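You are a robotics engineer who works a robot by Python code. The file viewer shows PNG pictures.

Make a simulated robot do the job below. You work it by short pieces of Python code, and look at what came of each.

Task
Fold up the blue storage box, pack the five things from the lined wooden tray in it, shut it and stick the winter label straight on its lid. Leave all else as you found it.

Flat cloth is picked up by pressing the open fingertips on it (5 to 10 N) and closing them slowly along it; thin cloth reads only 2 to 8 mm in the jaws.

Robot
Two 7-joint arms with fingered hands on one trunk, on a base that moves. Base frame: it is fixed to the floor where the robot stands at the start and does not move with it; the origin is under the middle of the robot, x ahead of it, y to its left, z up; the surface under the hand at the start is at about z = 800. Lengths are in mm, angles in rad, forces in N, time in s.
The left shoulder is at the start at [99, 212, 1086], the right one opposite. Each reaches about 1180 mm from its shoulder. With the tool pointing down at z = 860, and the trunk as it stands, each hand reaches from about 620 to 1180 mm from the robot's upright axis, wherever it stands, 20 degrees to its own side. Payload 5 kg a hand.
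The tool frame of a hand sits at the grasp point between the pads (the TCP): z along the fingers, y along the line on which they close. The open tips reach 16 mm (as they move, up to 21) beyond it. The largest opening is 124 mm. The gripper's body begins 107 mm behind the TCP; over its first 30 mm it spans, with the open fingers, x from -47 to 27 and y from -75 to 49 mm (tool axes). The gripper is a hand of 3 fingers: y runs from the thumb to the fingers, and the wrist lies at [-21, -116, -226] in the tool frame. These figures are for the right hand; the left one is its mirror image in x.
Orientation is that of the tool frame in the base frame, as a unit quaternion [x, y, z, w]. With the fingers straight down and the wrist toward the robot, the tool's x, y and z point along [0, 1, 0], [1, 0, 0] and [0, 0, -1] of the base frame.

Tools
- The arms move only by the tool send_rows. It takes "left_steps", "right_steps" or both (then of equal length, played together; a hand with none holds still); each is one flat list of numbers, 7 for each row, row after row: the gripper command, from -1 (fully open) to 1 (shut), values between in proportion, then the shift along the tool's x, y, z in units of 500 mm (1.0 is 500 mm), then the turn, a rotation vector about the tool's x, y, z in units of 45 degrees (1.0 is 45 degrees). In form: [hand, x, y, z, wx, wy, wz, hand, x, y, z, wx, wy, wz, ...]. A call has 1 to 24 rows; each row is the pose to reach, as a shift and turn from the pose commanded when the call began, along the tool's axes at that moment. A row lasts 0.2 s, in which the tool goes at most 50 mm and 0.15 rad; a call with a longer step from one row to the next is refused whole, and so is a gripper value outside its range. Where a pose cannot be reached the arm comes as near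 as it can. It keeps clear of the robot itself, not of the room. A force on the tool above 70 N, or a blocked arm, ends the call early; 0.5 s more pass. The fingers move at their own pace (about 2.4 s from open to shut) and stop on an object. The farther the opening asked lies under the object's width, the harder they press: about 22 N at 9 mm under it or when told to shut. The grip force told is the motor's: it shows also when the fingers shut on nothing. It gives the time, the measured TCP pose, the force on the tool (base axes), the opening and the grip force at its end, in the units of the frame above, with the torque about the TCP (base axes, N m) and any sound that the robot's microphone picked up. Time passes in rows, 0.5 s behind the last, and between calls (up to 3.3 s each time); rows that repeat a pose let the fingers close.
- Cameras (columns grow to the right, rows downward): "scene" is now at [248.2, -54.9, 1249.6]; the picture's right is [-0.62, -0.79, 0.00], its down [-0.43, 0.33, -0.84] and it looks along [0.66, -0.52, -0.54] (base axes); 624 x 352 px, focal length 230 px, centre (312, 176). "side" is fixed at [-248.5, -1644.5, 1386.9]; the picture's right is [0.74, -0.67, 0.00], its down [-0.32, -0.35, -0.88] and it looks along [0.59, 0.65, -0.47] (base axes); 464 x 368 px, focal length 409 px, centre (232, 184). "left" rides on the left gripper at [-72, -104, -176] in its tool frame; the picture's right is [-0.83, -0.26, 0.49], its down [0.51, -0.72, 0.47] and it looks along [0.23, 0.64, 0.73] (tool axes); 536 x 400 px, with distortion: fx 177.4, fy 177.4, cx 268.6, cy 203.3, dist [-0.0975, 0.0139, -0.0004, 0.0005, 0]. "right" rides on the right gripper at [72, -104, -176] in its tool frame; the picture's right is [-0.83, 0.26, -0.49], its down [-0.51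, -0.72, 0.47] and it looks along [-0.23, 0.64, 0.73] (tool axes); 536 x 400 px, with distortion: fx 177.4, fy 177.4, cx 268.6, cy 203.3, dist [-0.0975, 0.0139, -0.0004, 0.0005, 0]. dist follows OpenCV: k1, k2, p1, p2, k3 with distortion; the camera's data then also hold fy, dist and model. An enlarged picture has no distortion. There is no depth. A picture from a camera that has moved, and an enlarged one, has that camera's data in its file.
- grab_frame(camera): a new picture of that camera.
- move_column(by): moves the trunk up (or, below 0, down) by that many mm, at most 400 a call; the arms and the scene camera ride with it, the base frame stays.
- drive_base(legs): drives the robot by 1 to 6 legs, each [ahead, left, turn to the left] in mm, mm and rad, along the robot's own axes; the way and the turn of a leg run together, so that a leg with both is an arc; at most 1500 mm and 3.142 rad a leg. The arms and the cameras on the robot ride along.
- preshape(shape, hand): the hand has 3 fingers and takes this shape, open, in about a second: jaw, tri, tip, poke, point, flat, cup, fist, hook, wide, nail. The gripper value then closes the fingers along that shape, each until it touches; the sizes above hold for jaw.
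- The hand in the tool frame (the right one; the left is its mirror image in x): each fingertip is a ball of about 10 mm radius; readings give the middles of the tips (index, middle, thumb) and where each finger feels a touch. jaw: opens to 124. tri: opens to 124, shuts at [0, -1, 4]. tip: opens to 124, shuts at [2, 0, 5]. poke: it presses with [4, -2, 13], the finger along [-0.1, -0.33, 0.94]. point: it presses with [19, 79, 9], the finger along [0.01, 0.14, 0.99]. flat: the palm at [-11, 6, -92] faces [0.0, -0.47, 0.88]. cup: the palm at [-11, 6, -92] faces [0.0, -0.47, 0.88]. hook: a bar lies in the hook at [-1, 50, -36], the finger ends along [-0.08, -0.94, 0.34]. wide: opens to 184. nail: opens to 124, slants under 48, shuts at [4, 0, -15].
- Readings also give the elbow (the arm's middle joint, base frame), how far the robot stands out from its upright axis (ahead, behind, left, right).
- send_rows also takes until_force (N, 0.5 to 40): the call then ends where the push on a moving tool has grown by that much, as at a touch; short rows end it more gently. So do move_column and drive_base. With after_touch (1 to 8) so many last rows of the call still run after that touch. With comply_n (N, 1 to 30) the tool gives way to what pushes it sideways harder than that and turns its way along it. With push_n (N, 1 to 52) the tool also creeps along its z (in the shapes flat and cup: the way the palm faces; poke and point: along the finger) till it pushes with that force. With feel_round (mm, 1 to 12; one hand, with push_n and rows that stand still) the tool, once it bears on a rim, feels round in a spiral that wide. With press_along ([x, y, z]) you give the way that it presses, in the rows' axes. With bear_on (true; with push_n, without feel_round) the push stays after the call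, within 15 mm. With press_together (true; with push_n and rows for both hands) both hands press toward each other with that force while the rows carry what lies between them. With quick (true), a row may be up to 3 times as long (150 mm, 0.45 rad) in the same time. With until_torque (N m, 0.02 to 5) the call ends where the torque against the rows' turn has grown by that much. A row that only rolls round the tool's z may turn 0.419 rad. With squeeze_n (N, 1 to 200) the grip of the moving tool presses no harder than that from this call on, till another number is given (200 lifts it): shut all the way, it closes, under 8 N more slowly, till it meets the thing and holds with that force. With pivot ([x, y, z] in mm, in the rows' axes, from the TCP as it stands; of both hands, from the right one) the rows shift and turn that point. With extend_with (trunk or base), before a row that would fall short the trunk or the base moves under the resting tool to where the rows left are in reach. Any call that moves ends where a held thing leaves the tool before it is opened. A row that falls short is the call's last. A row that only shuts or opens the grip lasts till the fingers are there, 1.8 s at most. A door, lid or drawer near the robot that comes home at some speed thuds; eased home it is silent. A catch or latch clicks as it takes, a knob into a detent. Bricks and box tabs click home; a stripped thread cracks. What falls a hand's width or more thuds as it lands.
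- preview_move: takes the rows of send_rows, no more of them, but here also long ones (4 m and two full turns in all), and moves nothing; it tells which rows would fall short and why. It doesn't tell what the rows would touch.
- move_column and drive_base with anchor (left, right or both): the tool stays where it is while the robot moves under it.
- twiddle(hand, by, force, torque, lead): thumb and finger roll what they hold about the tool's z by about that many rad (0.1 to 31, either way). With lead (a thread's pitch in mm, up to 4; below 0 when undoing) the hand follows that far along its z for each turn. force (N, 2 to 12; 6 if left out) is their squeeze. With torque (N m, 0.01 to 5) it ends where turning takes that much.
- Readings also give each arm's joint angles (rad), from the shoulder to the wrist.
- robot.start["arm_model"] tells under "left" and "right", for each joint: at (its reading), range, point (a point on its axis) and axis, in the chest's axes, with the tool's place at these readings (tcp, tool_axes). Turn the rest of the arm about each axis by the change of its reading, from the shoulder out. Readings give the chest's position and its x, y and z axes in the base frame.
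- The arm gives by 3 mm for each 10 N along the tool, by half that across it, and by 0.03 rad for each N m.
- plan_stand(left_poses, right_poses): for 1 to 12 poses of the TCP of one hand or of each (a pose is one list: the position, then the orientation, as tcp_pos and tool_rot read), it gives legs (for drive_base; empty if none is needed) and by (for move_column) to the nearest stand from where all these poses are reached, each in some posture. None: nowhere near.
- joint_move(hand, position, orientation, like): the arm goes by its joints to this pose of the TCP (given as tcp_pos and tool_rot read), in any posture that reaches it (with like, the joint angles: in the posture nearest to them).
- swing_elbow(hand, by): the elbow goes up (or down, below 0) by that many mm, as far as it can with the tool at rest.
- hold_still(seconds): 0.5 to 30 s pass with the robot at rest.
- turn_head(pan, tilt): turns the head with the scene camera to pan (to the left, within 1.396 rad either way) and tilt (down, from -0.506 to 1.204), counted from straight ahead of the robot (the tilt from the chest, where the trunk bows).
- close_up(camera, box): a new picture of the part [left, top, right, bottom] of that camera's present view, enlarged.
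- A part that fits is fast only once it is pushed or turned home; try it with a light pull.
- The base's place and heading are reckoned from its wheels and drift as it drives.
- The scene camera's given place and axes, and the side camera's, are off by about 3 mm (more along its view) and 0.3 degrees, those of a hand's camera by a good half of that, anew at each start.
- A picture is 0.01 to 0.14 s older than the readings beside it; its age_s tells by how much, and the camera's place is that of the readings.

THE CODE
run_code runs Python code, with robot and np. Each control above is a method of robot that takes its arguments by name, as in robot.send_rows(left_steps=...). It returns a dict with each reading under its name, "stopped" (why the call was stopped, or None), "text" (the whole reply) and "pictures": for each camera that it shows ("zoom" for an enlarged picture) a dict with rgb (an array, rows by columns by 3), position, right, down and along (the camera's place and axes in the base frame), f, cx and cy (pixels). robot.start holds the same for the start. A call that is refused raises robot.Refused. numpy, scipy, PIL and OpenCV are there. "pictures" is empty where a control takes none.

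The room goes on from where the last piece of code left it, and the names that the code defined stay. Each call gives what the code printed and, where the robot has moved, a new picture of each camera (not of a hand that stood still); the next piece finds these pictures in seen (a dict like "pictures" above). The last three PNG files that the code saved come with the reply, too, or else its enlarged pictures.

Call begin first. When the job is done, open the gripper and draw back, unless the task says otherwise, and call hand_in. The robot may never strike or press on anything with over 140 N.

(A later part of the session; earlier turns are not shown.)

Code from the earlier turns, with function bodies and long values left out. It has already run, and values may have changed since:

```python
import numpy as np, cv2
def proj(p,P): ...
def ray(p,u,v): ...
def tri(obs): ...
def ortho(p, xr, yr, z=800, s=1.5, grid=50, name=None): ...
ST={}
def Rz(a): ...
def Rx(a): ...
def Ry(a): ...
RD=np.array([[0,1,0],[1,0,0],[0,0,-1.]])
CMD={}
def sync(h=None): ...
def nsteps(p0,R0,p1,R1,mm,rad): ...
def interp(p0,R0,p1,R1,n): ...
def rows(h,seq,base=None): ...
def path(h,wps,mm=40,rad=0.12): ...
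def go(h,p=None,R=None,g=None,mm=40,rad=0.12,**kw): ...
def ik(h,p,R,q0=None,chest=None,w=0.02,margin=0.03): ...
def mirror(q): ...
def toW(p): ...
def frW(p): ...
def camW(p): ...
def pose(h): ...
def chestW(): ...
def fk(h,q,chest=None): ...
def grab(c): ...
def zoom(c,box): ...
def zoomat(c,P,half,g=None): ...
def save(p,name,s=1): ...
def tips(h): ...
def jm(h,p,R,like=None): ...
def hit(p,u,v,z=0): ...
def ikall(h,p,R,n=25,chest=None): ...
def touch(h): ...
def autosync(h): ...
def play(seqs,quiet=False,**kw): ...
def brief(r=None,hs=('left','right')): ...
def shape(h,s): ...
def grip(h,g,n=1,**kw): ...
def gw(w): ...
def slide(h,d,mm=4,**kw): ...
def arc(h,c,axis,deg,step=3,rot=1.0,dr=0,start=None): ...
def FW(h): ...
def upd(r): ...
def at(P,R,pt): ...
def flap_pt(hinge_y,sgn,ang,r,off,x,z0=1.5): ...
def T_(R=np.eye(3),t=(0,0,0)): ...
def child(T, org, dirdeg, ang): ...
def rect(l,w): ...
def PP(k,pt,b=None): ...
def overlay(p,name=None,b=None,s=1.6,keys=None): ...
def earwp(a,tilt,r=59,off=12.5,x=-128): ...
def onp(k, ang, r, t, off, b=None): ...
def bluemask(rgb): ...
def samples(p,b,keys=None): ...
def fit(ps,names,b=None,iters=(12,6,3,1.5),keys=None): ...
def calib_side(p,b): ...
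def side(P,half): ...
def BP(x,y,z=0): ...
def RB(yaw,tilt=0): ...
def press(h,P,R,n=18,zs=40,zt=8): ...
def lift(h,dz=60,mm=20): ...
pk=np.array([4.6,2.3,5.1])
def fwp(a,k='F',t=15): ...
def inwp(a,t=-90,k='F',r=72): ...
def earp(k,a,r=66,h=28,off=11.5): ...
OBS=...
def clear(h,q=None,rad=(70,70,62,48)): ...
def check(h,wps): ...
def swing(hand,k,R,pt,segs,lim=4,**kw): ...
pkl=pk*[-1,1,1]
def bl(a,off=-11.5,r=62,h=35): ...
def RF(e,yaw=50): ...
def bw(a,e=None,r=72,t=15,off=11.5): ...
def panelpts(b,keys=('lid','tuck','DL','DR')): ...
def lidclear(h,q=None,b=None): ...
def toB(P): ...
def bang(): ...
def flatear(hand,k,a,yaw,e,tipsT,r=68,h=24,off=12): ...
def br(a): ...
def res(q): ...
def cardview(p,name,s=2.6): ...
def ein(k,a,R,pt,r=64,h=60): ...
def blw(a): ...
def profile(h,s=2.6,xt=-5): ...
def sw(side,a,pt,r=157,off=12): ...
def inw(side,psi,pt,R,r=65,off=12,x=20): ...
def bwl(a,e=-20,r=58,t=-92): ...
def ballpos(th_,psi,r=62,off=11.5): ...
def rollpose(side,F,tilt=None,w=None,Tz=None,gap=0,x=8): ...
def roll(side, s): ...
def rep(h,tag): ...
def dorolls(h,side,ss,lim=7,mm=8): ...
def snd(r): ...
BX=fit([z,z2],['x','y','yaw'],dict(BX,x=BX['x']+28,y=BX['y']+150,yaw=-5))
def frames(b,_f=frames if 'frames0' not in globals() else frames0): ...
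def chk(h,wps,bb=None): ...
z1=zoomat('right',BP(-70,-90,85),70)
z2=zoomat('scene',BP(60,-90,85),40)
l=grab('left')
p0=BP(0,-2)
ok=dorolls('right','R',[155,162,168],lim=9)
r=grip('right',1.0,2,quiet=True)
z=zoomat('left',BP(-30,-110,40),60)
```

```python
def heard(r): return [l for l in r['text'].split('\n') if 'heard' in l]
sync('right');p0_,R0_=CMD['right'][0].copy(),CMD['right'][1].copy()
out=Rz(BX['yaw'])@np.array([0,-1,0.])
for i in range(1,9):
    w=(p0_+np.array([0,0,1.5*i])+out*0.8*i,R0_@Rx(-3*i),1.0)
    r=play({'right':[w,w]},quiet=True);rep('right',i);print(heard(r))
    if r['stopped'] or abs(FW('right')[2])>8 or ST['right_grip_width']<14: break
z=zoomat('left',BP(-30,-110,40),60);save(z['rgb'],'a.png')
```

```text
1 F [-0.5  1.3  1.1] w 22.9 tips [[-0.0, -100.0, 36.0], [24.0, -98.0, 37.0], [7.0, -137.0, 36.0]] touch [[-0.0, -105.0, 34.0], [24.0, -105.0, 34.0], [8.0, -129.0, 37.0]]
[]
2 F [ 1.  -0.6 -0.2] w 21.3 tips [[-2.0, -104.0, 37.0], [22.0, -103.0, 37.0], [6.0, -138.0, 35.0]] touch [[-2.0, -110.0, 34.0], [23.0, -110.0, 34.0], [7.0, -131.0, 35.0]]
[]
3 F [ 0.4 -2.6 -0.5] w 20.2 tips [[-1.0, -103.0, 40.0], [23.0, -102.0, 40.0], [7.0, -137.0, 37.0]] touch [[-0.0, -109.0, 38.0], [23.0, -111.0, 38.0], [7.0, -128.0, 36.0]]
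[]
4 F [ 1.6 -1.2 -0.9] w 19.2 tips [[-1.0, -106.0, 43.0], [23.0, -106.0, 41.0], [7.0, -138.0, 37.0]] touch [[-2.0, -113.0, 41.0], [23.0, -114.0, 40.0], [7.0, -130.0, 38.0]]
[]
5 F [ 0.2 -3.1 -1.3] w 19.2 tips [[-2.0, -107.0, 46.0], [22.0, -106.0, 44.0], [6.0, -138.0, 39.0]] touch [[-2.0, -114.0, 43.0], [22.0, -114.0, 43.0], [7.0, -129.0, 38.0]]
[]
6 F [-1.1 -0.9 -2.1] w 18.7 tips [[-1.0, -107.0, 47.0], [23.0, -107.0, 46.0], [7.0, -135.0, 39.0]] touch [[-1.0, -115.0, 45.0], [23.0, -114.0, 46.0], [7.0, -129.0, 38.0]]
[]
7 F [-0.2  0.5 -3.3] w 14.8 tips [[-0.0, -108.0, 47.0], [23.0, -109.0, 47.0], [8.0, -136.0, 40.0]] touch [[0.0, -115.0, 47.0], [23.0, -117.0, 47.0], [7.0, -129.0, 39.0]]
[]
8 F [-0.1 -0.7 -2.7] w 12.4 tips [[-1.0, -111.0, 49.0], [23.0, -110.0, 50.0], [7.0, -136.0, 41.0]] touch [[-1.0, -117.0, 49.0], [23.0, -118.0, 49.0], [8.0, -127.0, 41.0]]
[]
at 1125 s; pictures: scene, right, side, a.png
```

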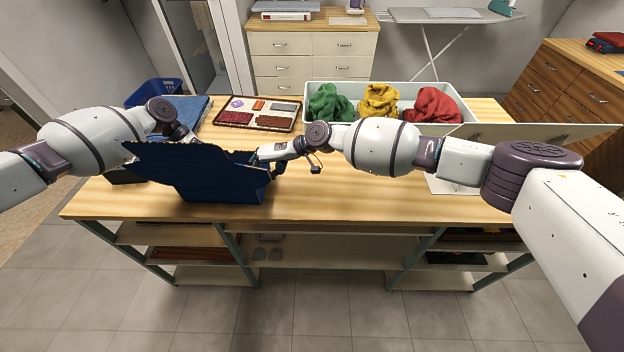

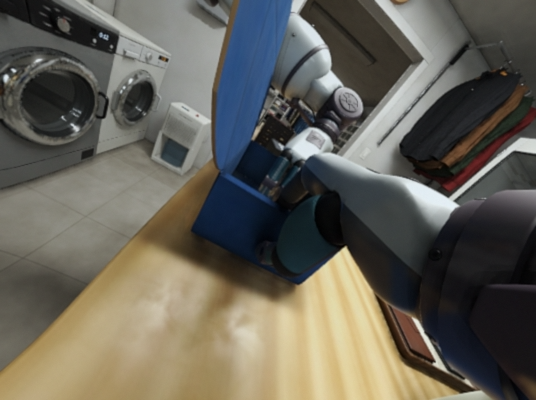

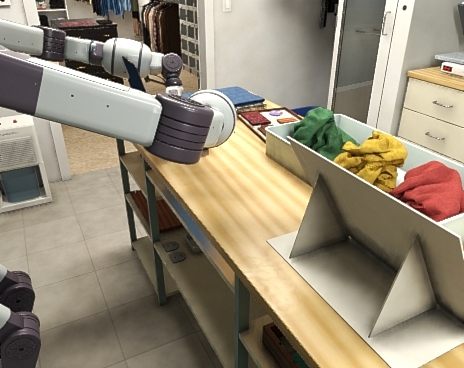

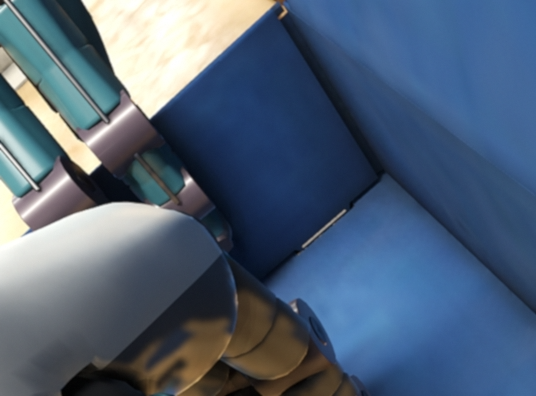

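```python
p1_=CMD['right'][0].copy()
for i in range(1,10):
    w=(p1_-np.array([0,0,1.1*i]),R0_@Rx(-24+3*i),1.0)
    r=play({'right':[w,w]},quiet=True);rep('right',i);print(heard(r))
    if r['stopped'] or abs(FW('right')[2])>13: break
z=zoomat('left',BP(-30,-110,40),60);save(z['rgb'],'a.png')
```

```text
1 F [-1.6 -0.6 -2.2] w 12.1 tips [[-2.0, -112.0, 47.0], [23.0, -110.0, 48.0], [7.0, -137.0, 39.0]] touch [[-2.0, -119.0, 48.0], [22.0, -119.0, 48.0], [7.0, -128.0, 40.0]]
[]
2 F [-0.3 -0.9 -1. ] w 11.8 tips [[-2.0, -111.0, 46.0], [23.0, -111.0, 46.0], [7.0, -137.0, 40.0]] touch [[-3.0, -119.0, 46.0], [23.0, -118.0, 47.0], [7.0, -128.0, 40.0]]
[]
3 F [ 1.6  0.  -2.1] w 9.9 tips [[-1.0, -112.0, 44.0], [22.0, -112.0, 45.0], [7.0, -138.0, 41.0]] touch [[-1.0, -120.0, 46.0], [22.0, -118.0, 45.0], [7.0, -129.0, 41.0]]
[]
4 F [ 1.8  2.7 -0.7] w 9.7 tips [[-2.0, -112.0, 43.0], [21.0, -111.0, 44.0], [7.0, -136.0, 41.0]] touch [[-1.0, -120.0, 45.0], [22.0, -119.0, 45.0], [7.0, -129.0, 42.0]]
[]
5 F [-0.4  1.1  0.5] w 9.6 tips [[0.0, -112.0, 41.0], [23.0, -112.0, 42.0], [9.0, -137.0, 40.0]] touch [[1.0, -119.0, 42.0], [23.0, -119.0, 43.0], [9.0, -129.0, 40.0]]
[]
6 F [0.8 1.9 0.1] w 9.5 tips [[-1.0, -113.0, 39.0], [22.0, -112.0, 40.0], [7.0, -137.0, 39.0]] touch [[-1.0, -119.0, 40.0], [21.0, -119.0, 40.0], [7.0, -129.0, 39.0]]
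[]
7 F [1.7 2.1 0.6] w 9.5 tips [[-2.0, -113.0, 38.0], [22.0, -112.0, 39.0], [7.0, -137.0, 40.0]] touch [[-1.0, -120.0, 40.0], [21.0, -119.0, 40.0], [7.0, -129.0, 39.0]]
['heard: click, click']
8 F [1.7 2.7 0.3] w 9.5 tips [[-2.0, -113.0, 38.0], [22.0, -112.0, 39.0], [7.0, -137.0, 41.0]] touch [[-1.0, -120.0, 40.0], [21.0, -120.0, 40.0], [7.0, -130.0, 42.0]]
[]
9 F [0.8 2.8 0.9] w 9.8 tips [[-2.0, -113.0, 37.0], [22.0, -113.0, 40.0], [7.0, -137.0, 42.0]] touch [[-2.0, -119.0, 39.0], [23.0, -119.0, 39.0], [8.0, -129.0, 42.0]]
[]
at 1132 s; pictures: scene, right, side, a.png
```

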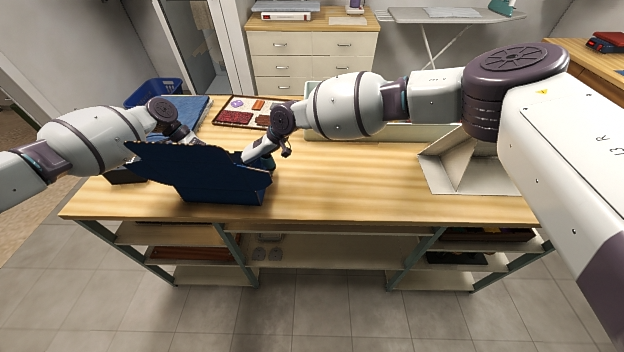

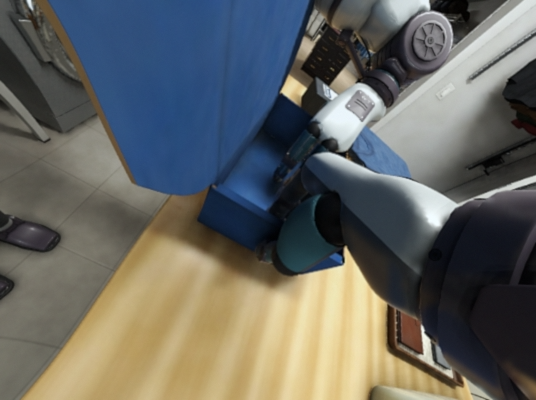

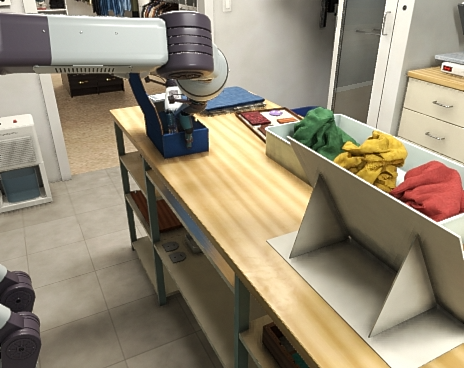

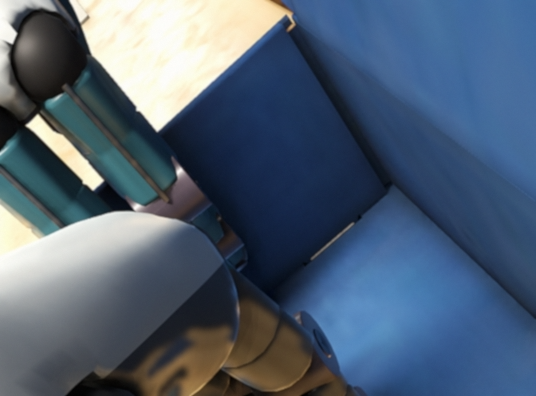

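```python
sync('right');r=grip('right',gw(50),3,quiet=True);print(heard(r));rep('right','open')
z=zoomat('left',BP(-30,-110,40),60);save(z['rgb'],'a.png')
slide('right',[0,0,90],mm=15,quiet=True)
lift('left',120)
go('right',BP(10,-200,200),RB(90,0),mm=25)
zz=zoomat('scene',BP(0,0,60),130)
BX.update(R=90,R1=90,R2=90)
b=fit([zz,side(BP(0,0,100),70)],['x','y','yaw','lid'],BX)
save(overlay(zz,b=b,s=2),'b.png');save(overlay(side(BP(0,0,100),70),b=b,s=2),'c.png')
```

```text
['heard: click, click']
open F [0.4 1.1 0.6] w 48.3 tips [[-2.0, -90.0, 32.0], [22.0, -92.0, 33.0], [7.0, -160.0, 38.0]] touch []
L [ 31.2 376.8 125.4] F [-0.   0.7  0. ] w 61.8 gf 0.2 touch None
R [  3.5 123.3 198.3] F [-0.   0.2  0.3] w 48.3 gf 0.0 touch None
{'x': 15.2, 'y': 329.2, 'yaw': -6.4, 'lid': -18.1} inliers 0.63
at 1142 s; pictures: scene, right, left, side, a.png, b.png, c.png
```

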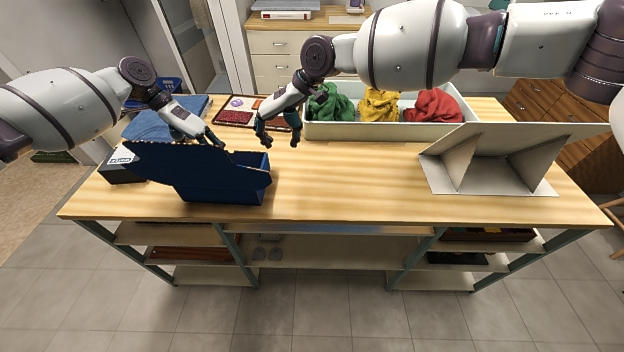

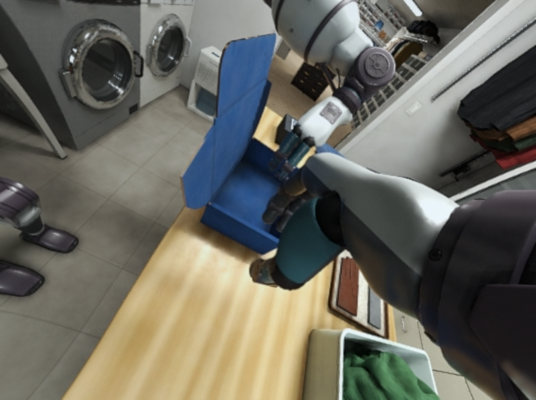

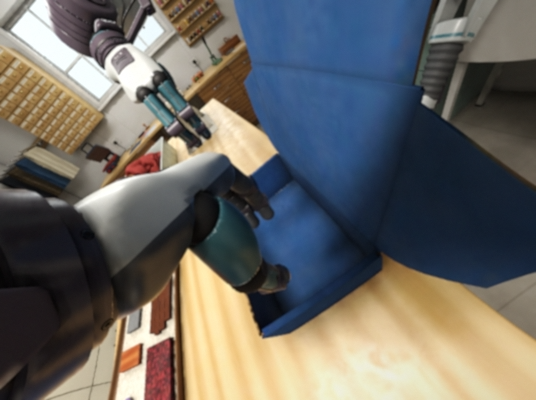

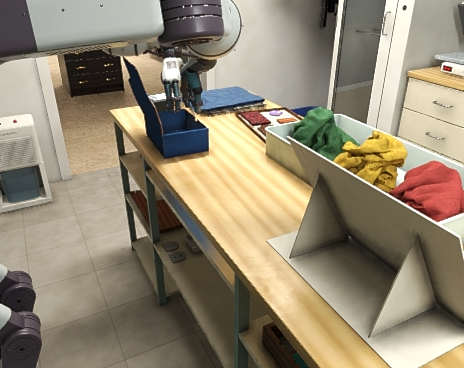

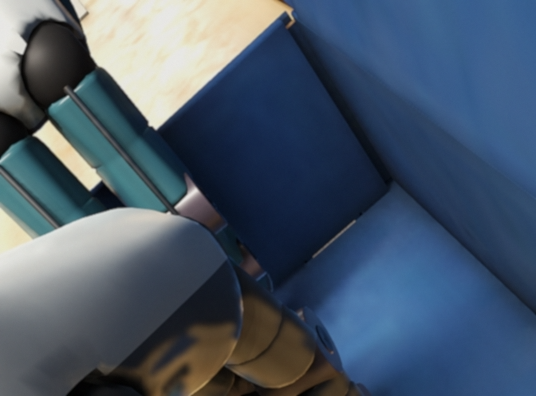

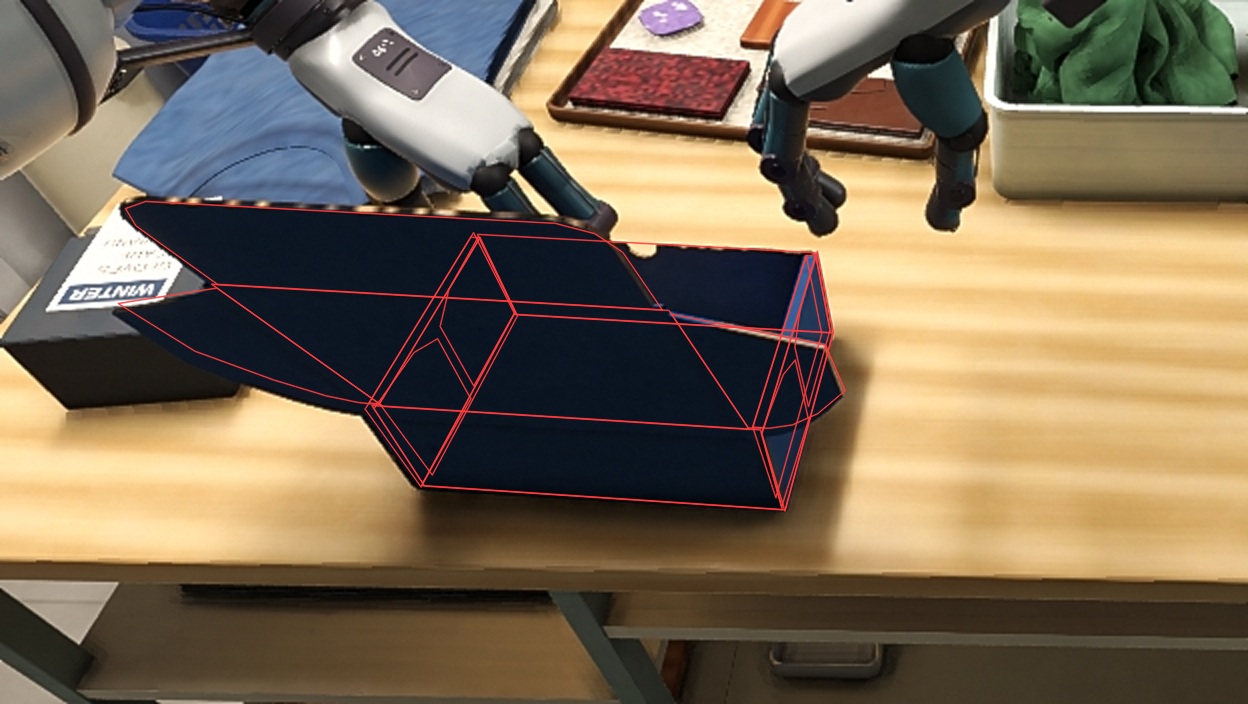

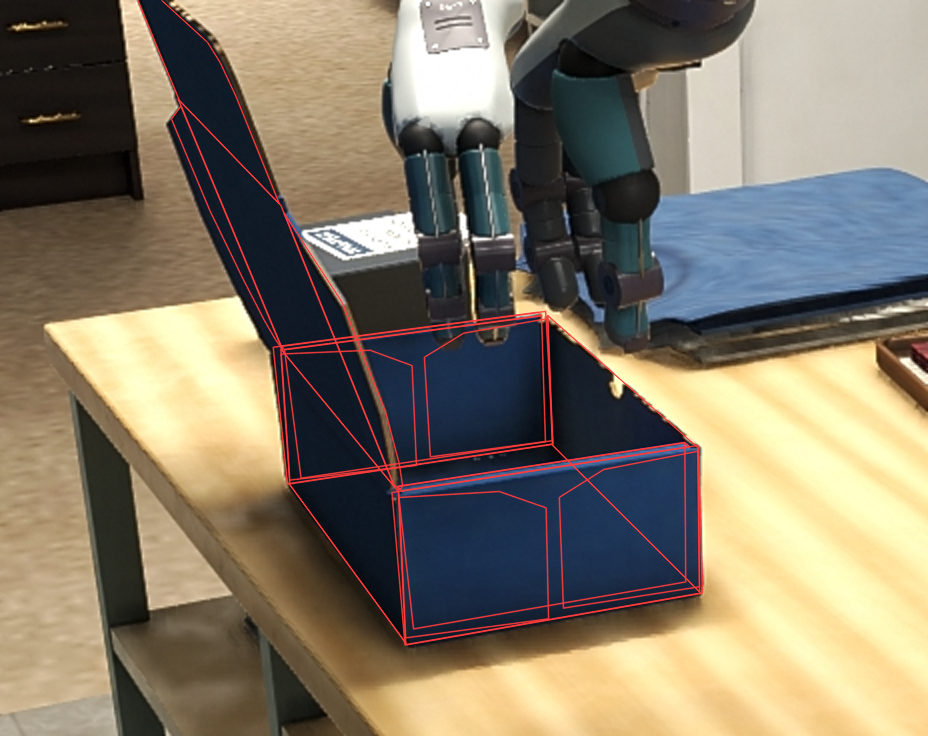

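```python
BX.update(b)
z=zoomat('left',BP(-10,-118,20),45);save(z['rgb'],'a.png')
z=zoomat('right',BP(-30,118,20),40);save(z['rgb'],'b.png')
z=zoomat('scene',[430,310,15],50);save(cv2.resize(z['rgb'],None,fx=2,fy=2,interpolation=cv2.INTER_CUBIC),'c.png')
```

```text
at 1142 s; pictures: a.png, b.png, c.png
```

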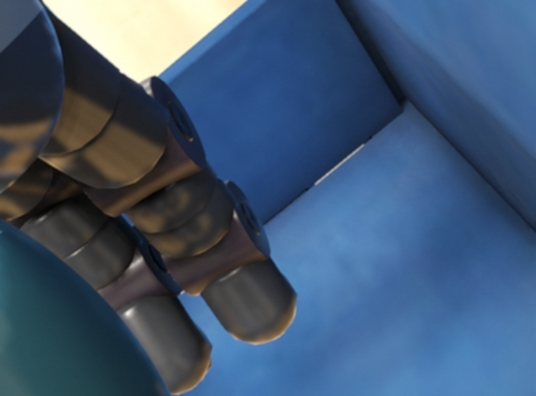

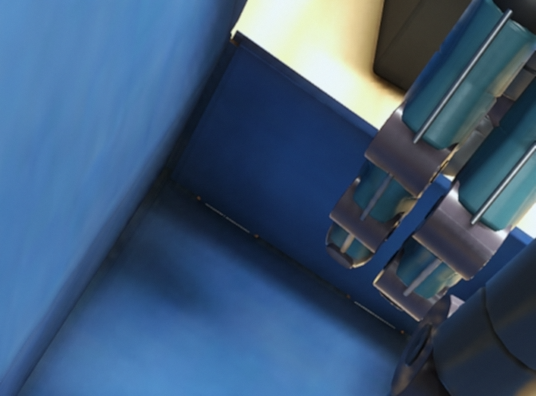

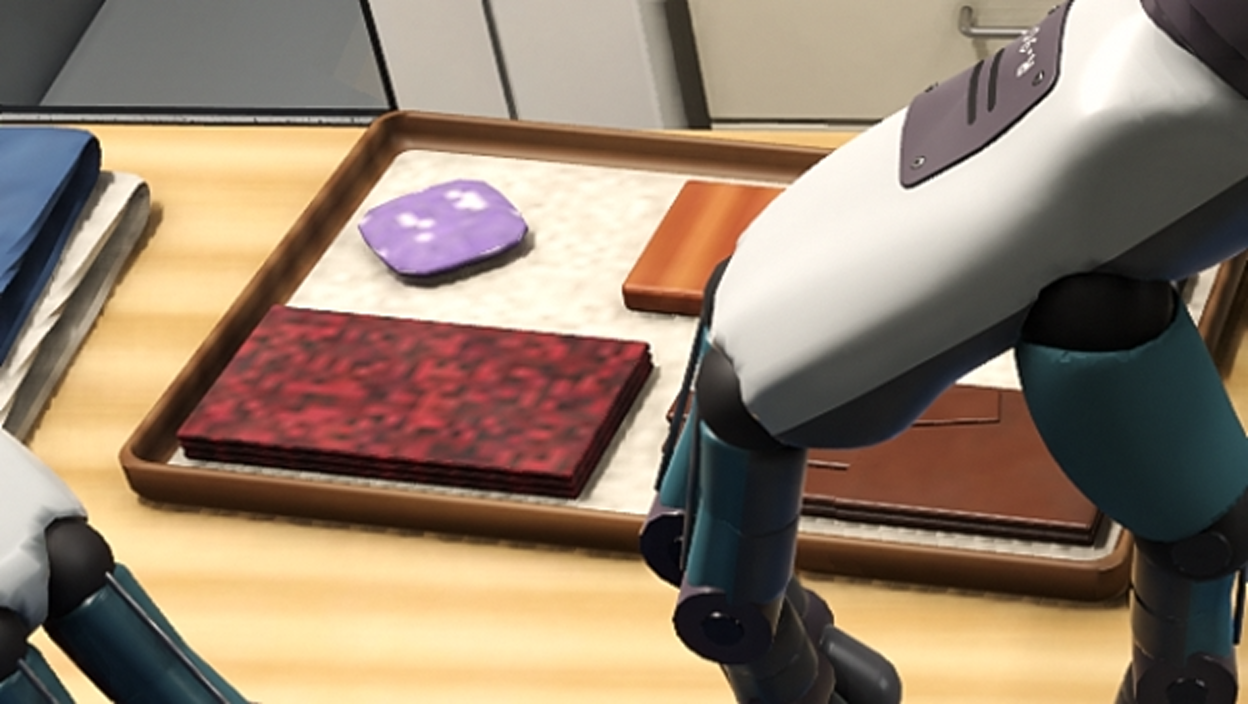

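```python
print(pk,pkl); print(OBS)
BX.update(x=14.8,y=326.5,yaw=-6.2,lid=-18)
def RL(yaw,tilt,lam=None):
    lam=BX['lid'] if lam is None else lam
    return Rz(BX['yaw'])@Ry(lam)@Rz(yaw)@RD@Rx(tilt)
def dust(k,d,r=58,u=64,off=11.5,lam=None,tilt=-50):
    sg=1 if k=='DL' else -1
    bb=dict(BX,lid=BX['lid'] if lam is None else lam)
    P=onp(k,d,r,sg*u,off,bb)
    R=RL(-sg*np.interp(d,[0,130],[65,100]),tilt,0.5*bb['lid'])
    return (at(P,R,pkl if sg>0 else pk),R)
print([toB(onp('DL',d,58,64,11.5)).round() for d in (-15,0,45,90,130)])
print([toB(onp('DR',d,58,-64,11.5)).round() for d in (-15,0,45,90,130)])
w=dust('DL',-20)
chk('left',[(BP(10,52,200),RB(-90)),(BP(10,260,220),RB(-90,-20)),(BP(-110,280,200),w[1]),(w[0]+Rz(BX['yaw'])@[0,50,0],w[1]),w])
for d in (0,45,90,130): chk('left',[dust('DL',d)],dict(BX,DL=d))
chk('right',[(BP(10,-52,120),RB(100,-1)),(BP(10,-52,18),RB(100,-1))])
```

```text
[4.6 2.3 5.1] [-4.6  2.3  5.1]
{'stand': ([-50, -790, 0], [140, -365, 268]), 'bin': ([230, -700, 0], [560, 75, 170]), 'table': ([-140, -900, -50], [640, 760, 0]), 'disp': ([30, 610, 0], [160, 760, 80])}
[array([-122.,  171.,  140.]), array([-108.,  176.,  144.]), array([-66., 167., 156.]), array([-41., 130., 163.]), array([-47.,  90., 162.])]
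[array([-122., -171.,  140.]), array([-108., -176.,  144.]), array([ -66., -167.,  156.]), array([ -41., -130.,  163.]), array([-47., -90., 162.])]
[ 30. 377. 200.] err 0 {'stand': 797, 'bin': 442, 'table': 348, 'disp': 285} {'upper': 253, 'fore': 85, 'wrist': 172, 'palm': 115, 'cam': 92} [ 1.74  1.01 -1.31  1.45  2.05 -1.39 -1.27]
[ 53. 584. 220.] err 0 {'stand': 823, 'bin': 664, 'table': 320, 'disp': 240} {'upper': 227, 'fore': 188, 'wrist': 298, 'palm': 162, 'cam': 247} [ 1.72  0.96 -1.22  0.73  2.33 -1.83 -1.77]
[-64. 617. 200.] err 0 {'stand': 823, 'bin': 793, 'table': 189, 'disp': 177} {'upper': 404, 'fore': 258, 'wrist': 287, 'palm': 137, 'cam': 258} [ 0.65  1.2  -0.22  1.17  2.82 -1.5  -1.83]
[-85. 564. 141.] err 0 {'stand': 823, 'bin': 753, 'table': 117, 'disp': 142} {'upper': 418, 'fore': 215, 'wrist': 239, 'palm': 81, 'cam': 230} [ 0.49  1.17 -0.19  1.3   2.83 -1.39 -1.93]
[-91. 515. 141.] err 0 {'stand': 823, 'bin': 712, 'table': 111, 'disp': 142} {'upper': 426, 'fore': 169, 'wrist': 193, 'palm': 38, 'cam': 196} [ 0.41  1.16 -0.15  1.44  2.82 -1.28 -1.92]
[-71. 520. 146.] err 0 {'stand': 823, 'bin': 707, 'table': 116, 'disp': 128} {'upper': 415, 'fore': 169, 'wrist': 193, 'palm': 34, 'cam': 186} [ 0.52  1.16 -0.23  1.39  2.83 -1.29 -1.91]
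[-29. 506. 158.] err 0 {'stand': 823, 'bin': 662, 'table': 136, 'disp': 76} {'upper': 348, 'fore': 179, 'wrist': 205, 'palm': 46, 'cam': 198} [ 1.03  1.13 -0.73  1.16  2.83 -1.51 -1.92]
[ -8. 465. 165.] err 0 {'stand': 823, 'bin': 596, 'table': 151, 'disp': 71} {'upper': 282, 'fore': 167, 'wrist': 216, 'palm': 58, 'cam': 192} [ 1.33  1.04 -1.06  1.04  2.83 -1.67 -1.95]
[-17. 425. 164.] err 0 {'stand': 823, 'bin': 536, 'table': 157, 'disp': 77} {'upper': 245, 'fore': 124, 'wrist': 202, 'palm': 57, 'cam': 164} [ 1.4   0.97 -1.11  1.04  2.76 -1.78 -1.94]
[ 19. 274. 120.] err 0 {'stand': 201, 'bin': 191, 'table': 266, 'disp': 453} {'upper': 362, 'fore': 130, 'wrist': 155, 'palm': 93, 'cam': 81} [ 1.96  0.17 -1.82  1.3   2.07 -0.78 -0.78]
[ 19. 274.  18.] err 0 {'stand': 176, 'bin': 139, 'table': 164, 'disp': 410} {'upper': 315, 'fore': 78, 'wrist': 121, 'palm': 65, 'cam': 34} [ 1.83  0.13 -1.85  1.2   2.05 -0.72 -0.87]
at 1142 s; pictures: none, as the robot has not moved
```

```python
print([ (j['range']) for j in robot.start['arm_model']['left']['joints']] if 'joints' in robot.start['arm_model']['left'] else robot.start['arm_model']['left'].keys())
go('left',BP(10,52,200),RB(-90),mm=20,quiet=True)
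go('left',BP(10,270,220),RB(-90,-20),mm=35,quiet=True)
shape('left','poke');sync('left')
go('right',BP(10,-52,150),RB(100,-1),gw(62),mm=25,quiet=True)
press('right',BP(10,-52),RB(100,-1),n=24,zs=60)
rep('right','hold')
w=dust('DL',-20,tilt=-42)
play({'left':path('left',[(BP(-110,280,200),w[1]),(w[0]+Rz(BX['yaw'])@[-8,50,0],w[1])],mm=25)})
print(ST['left_joint angles'],lidclear('left'))
zz=zoomat('scene',BP(-60,60,120),130)
b=fit([zz,side(BP(0,0,100),70)],['x','y','yaw','lid','DL','DR'],BX)
save(overlay(zz,b=b,s=2),'a.png')
```

```text
dict_keys(['at', 'range', 'point', 'axis', 'slides', 'tcp', 'tool_axes'])
R [ 20.1 273.8  20.2] F [ 0.5  0.3 24.6] w 62.6 gf 0.0 touch [[4.1, 316.2, 4.1], None, [18.4, 226.1, 4.1]]
hold F [ 0.3  0.  19.9] w 62.6 tips [[-5.0, -14.0, 16.0], [19.0, -9.0, 15.0], [19.0, -93.0, 16.0]] touch [[-10.0, -11.0, 4.0], None, [14.0, -99.0, 4.0]]
L [-94.1 564.7 139.8] F [ 0.2 -1.3 -0.7] w 0.0 gf 0.1 touch None
[0.436, 1.251, -0.199, 1.377, 2.789, -1.293, -1.909] {'upper': 432, 'fore': 208, 'wrist': 232, 'palm': 74, 'cam': 227}
{'x': 15.6, 'y': 329.5, 'yaw': -6.4, 'lid': -18.2, 'DL': -6.0, 'DR': -3.4} inliers 0.62
at 1158 s; pictures: scene, right, left, side, a.png
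```

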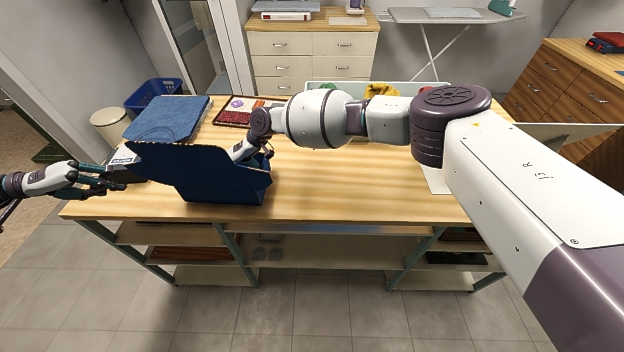

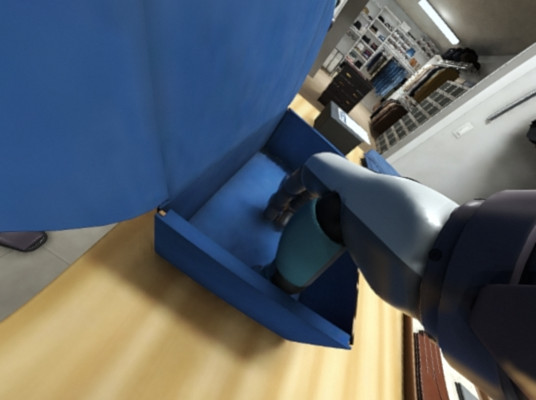

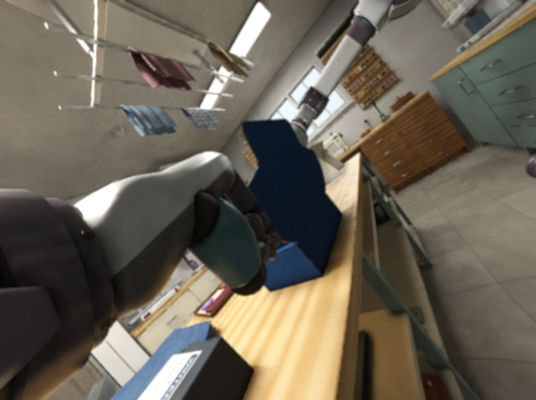

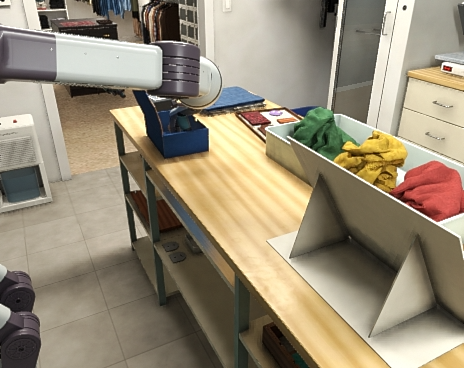

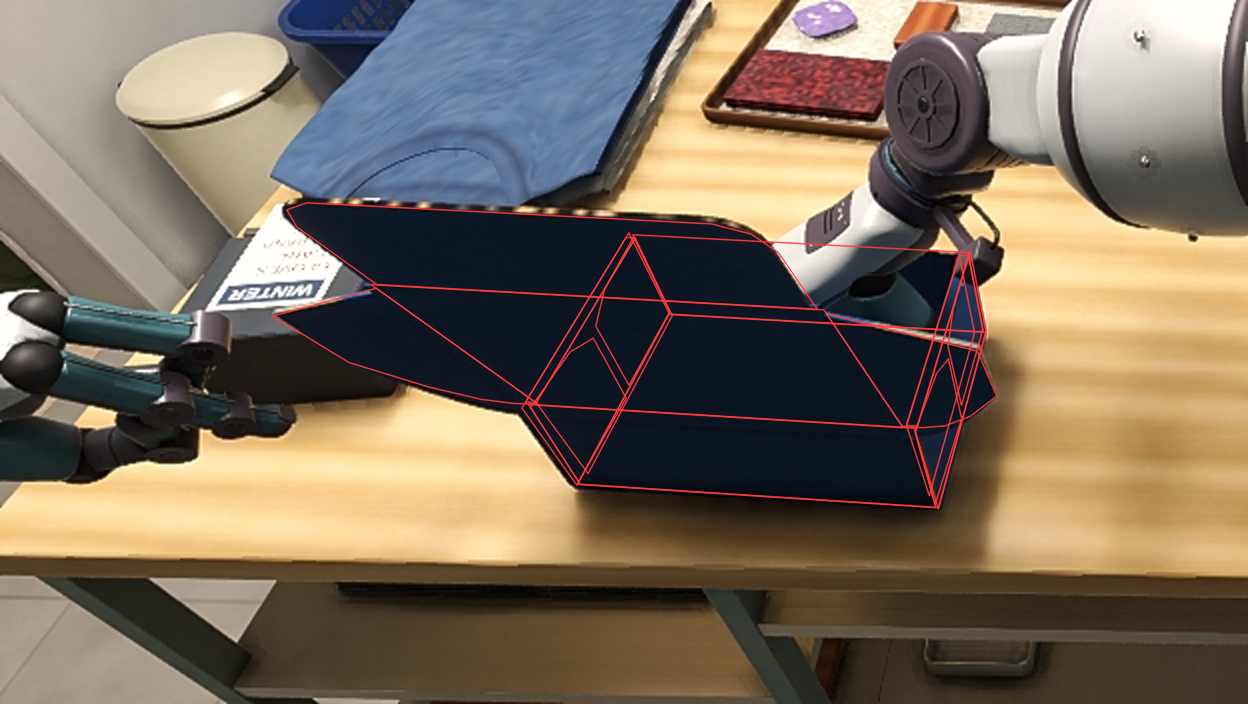

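```python
BYB=5.5
BX.update(x=15.4,y=329.5-BYB,yaw=-6.3,lid=-18.2,DL=-6,DR=-3.4)
def vis(b): return dict(b,y=b['y']+BYB)
def dodust(h,k,ds,lim=7,**kw):
    for d in ds:
        w=dust(k,d,tilt=-42,**kw)
        r=play({h:path(h,[w],mm=8,rad=0.06)+[w]},quiet=True)
        print(d,'F',FW(h).round(1),'tip',toB(tips(h)[0]).round(),'touch',[None if t is None else toB(t).round().tolist() for t in (touch(h) or [])],heard(r))
        if r['stopped'] or np.linalg.norm(FW(h))>lim: print(r['stopped']);return False
    return True
def look(names,P=(-60,0,130),b0=None,show=True):
    zz=zoomat('scene',BP(*P),125);zs=side(BP(*P),62)
    b=fit([zz,zs],names,vis(b0 or BX))
    if show: save(overlay(zz,b=b,s=1.7),'a.png');save(overlay(zs,b=b,s=1.7),'b.png')
    return dict(b,y=b['y']-BYB)
dodust('left','DL',[-20,-5,10,25,40,55])
b=look(['lid','DL'],b0=dict(BX,DL=45,lid=-14))
```

```text
-20 F [0.1 0.5 0.4] tip [-126.  170.  141.] touch [] []
-5 F [-0.6 -1.   0.8] tip [-114.  176.  142.] touch [None, [-91.0, 183.0, 201.0], None] []
10 F [-0.5  0.4  0.3] tip [-100.  179.  146.] touch [None, [-77.0, 184.0, 204.0], None] []
25 F [-1.2  1.5  0.3] tip [-85. 178. 151.] touch [None, [-61.0, 181.0, 209.0], None] []
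40 F [-2.6 -0.5 -0.1] tip [-72. 171. 155.] touch [None, [-49.0, 172.0, 212.0], None] []
55 F [-1.9  2.8  1. ] tip [-59. 165. 156.] touch [[-49.0, 158.0, 152.0], [-37.0, 162.0, 213.0], None] []
{'lid': -16.1, 'DL': 28.9} inliers 0.31
at 1166 s; pictures: scene, left, side, a.png, b.png
```

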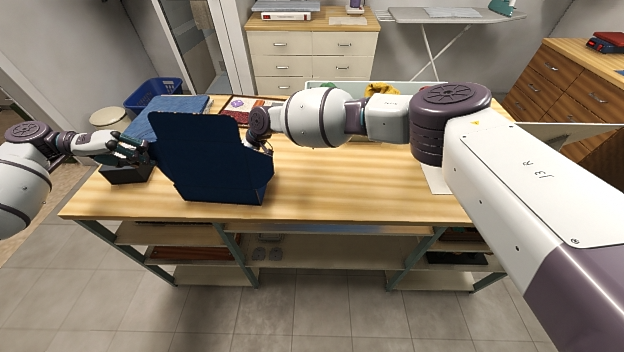

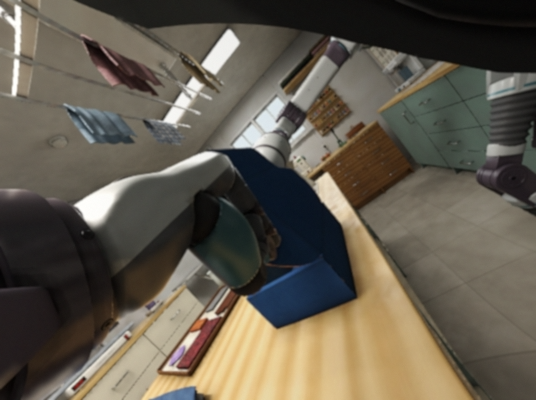

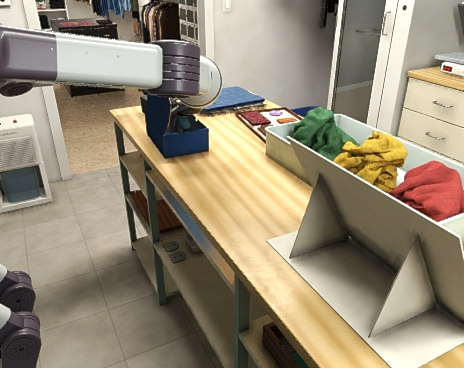

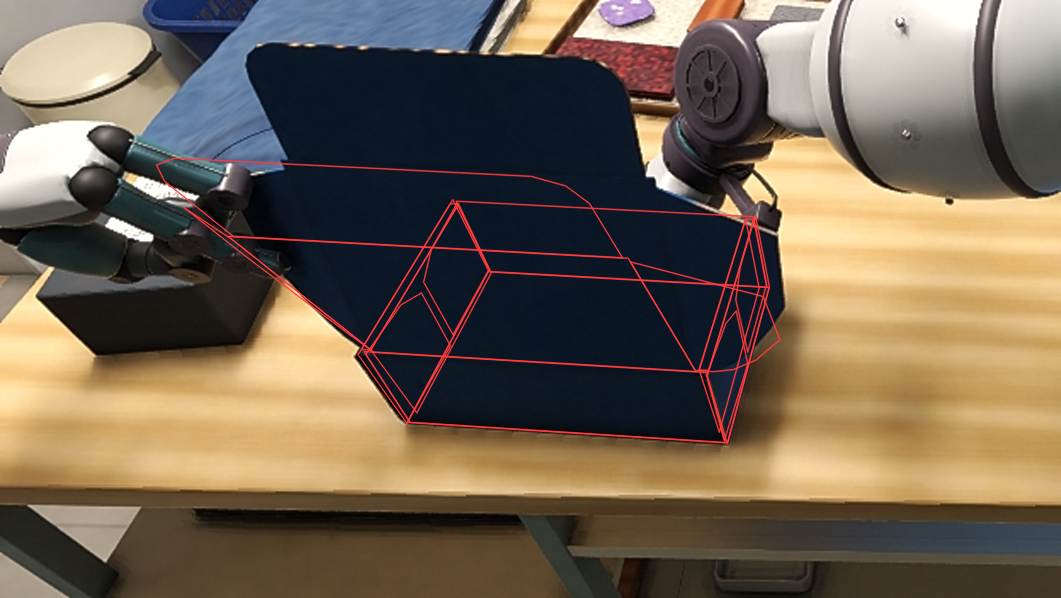

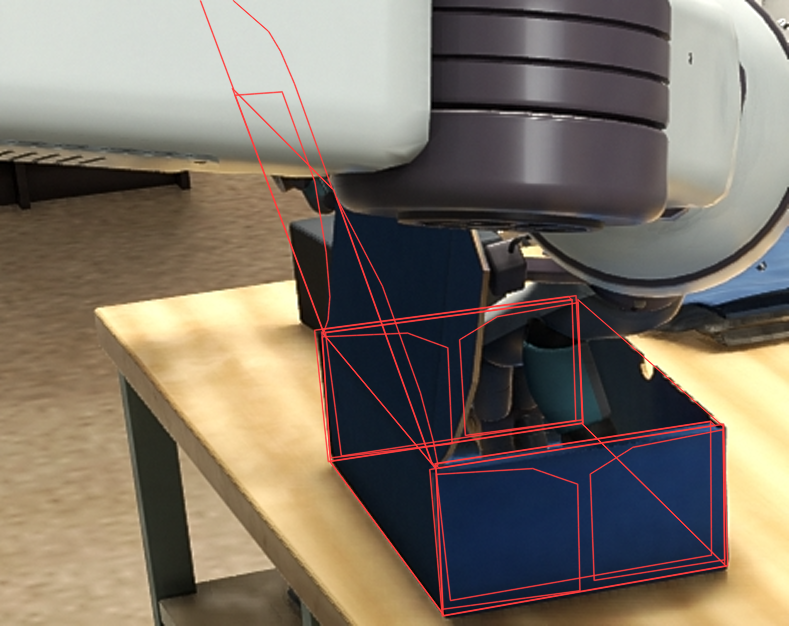

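```python
b=look(['lid','DL','DR'],b0=dict(BX,DL=35,lid=8));rep('right','hold')
```

```text
{'lid': 7.0, 'DL': 21.3, 'DR': -5.0} inliers 0.43
hold F [-0.7 -1.  23.8] w 62.0 tips [[-5.0, -11.0, 16.0], [19.0, -7.0, 15.0], [18.0, -90.0, 16.0]] touch [[-10.0, -11.0, 3.0], [15.0, -10.0, 4.0], [14.0, -96.0, 3.0]]
at 1166 s; pictures: a.png, b.png
```

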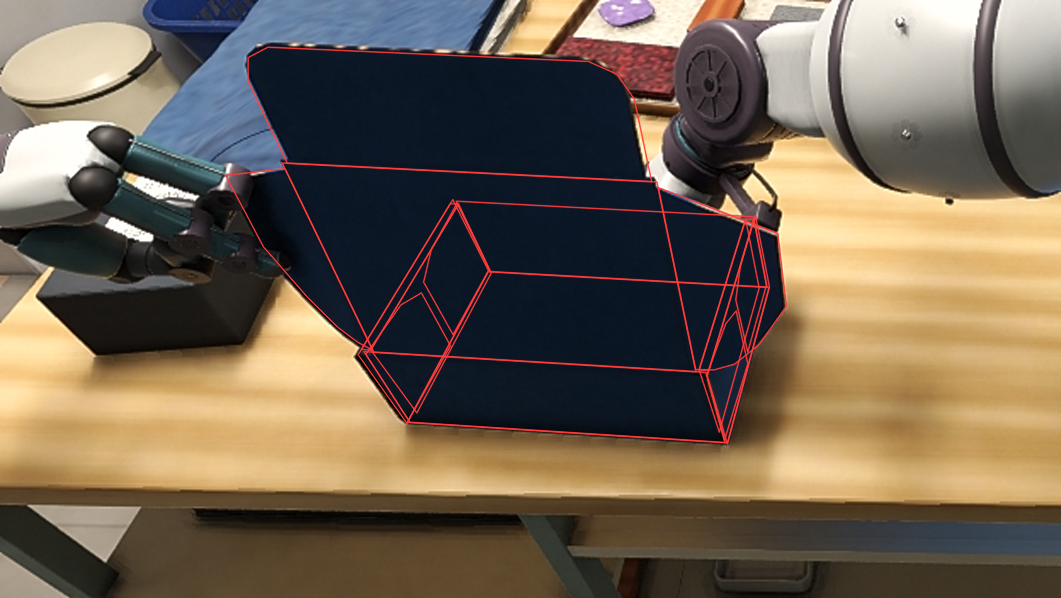

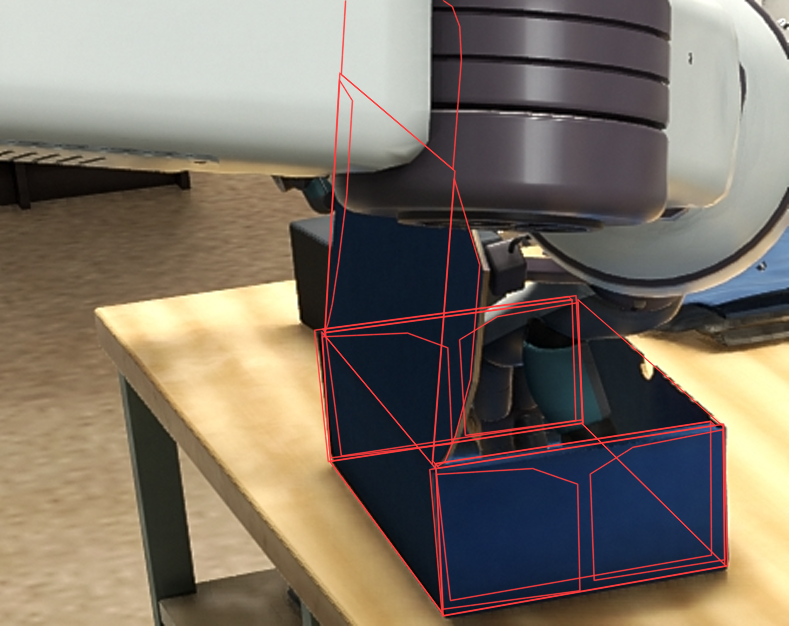

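```python
dodust('left','DL',[55,65,75,85],lam=-10)
b=look(['lid','DL'],b0=dict(b,DL=70,lid=0))
```

```text
55 F [-2.2  0.5  2.2] tip [-49. 162. 155.] touch [[-42.0, 156.0, 149.0], [-24.0, 159.0, 210.0], None] []
65 F [-1.1  4.  -0.5] tip [-41. 156. 154.] touch [None, [-19.0, 151.0, 209.0], None] []
75 F [-2.   3.5 -1.7] tip [-38. 146. 155.] touch [None, [-14.0, 136.0, 211.0], None] []
85 F [-1.9  2.7  0.3] tip [-34. 137. 157.] touch [None, [-18.0, 124.0, 214.0], None] []
{'lid': 7.4, 'DL': 189.0} inliers 0.27
at 1170 s; pictures: scene, left, side, a.png, b.png
```

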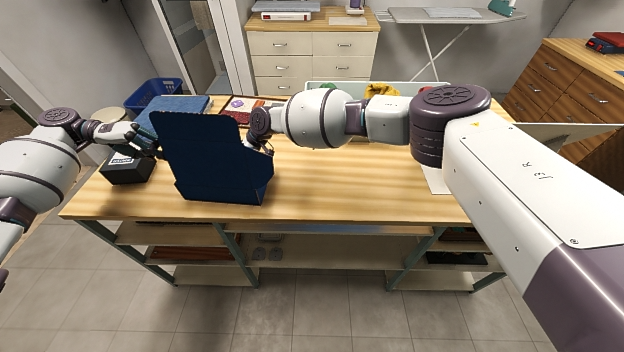

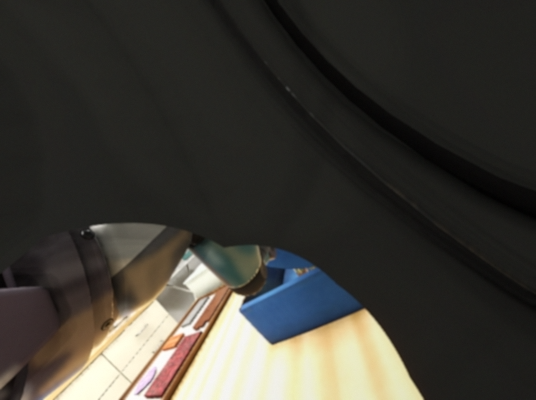

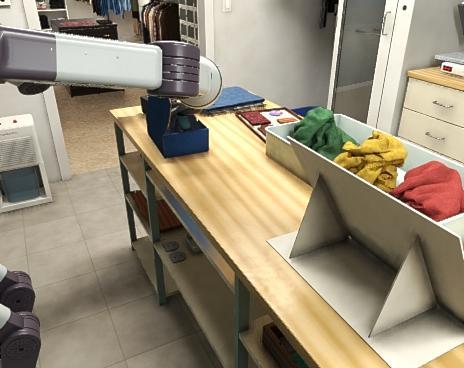

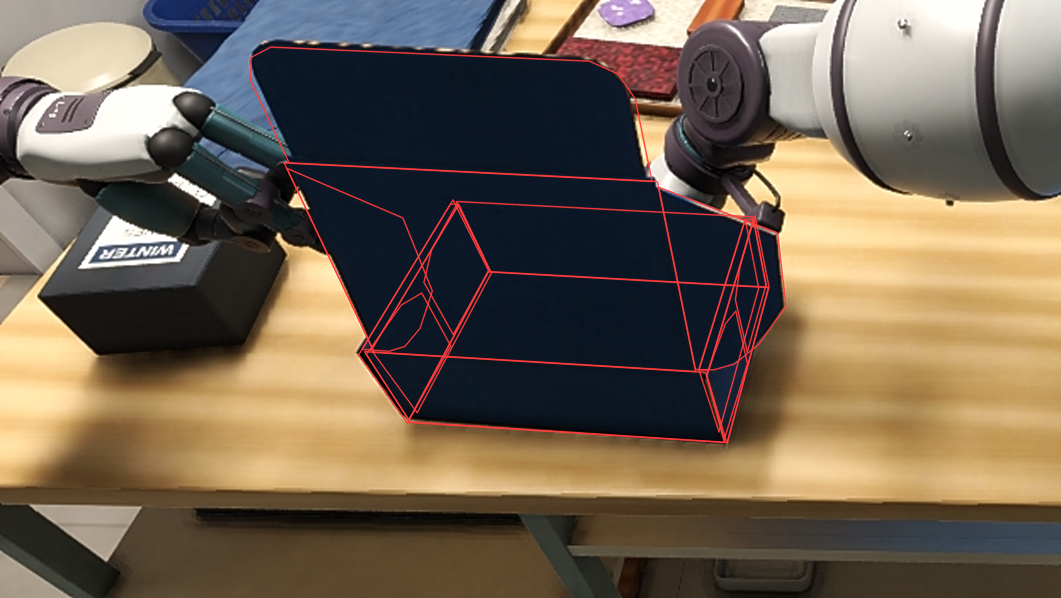

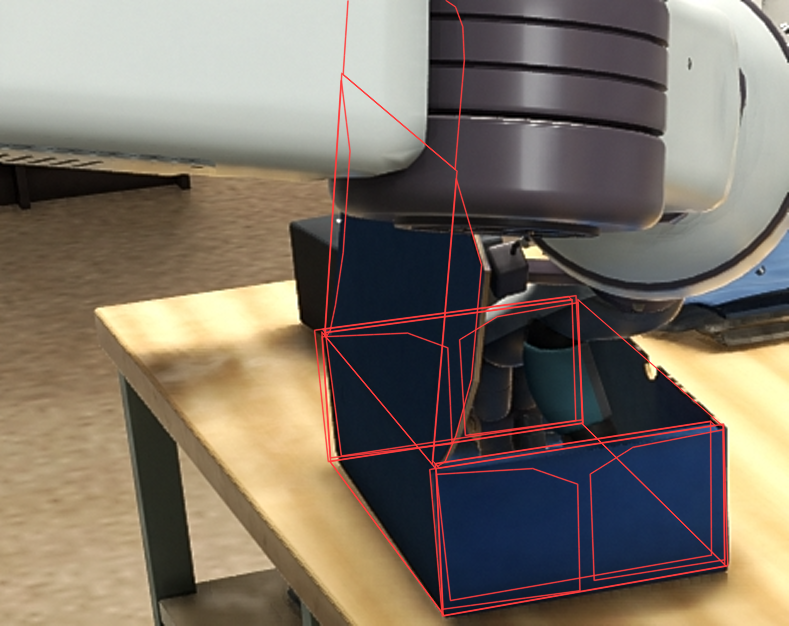

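```python
print(robot.start['arm_model']['left']['range'])
slide('left',Rz(BX['yaw'])@[-8,52,0],mm=8,quiet=True);print(FW('left'),touch('left'))
b=look(['x','y','yaw','lid','DL'],b0=dict(BX,DL=48,lid=0))
print(ST['left_joint angles'])
```

```text
[[-1.15192, 2.96706], [-0.40143, 2.56563], [-2.56563, 2.56563], [0.03491, 2.51327], [-2.86234, 2.86234], [-2.00713, 2.00713], [-3.00197, 3.00197]]
[ 0.21930473 -1.07791718  0.7       ] None
{'x': 19.9, 'y': 328.8, 'yaw': -7.7, 'lid': -0.2, 'DL': 43.5} inliers 0.62
[1.131, 0.864, -0.37, 0.918, 2.26, -1.869, -1.689]
at 1172 s; pictures: scene, left, side, a.png, b.png
```

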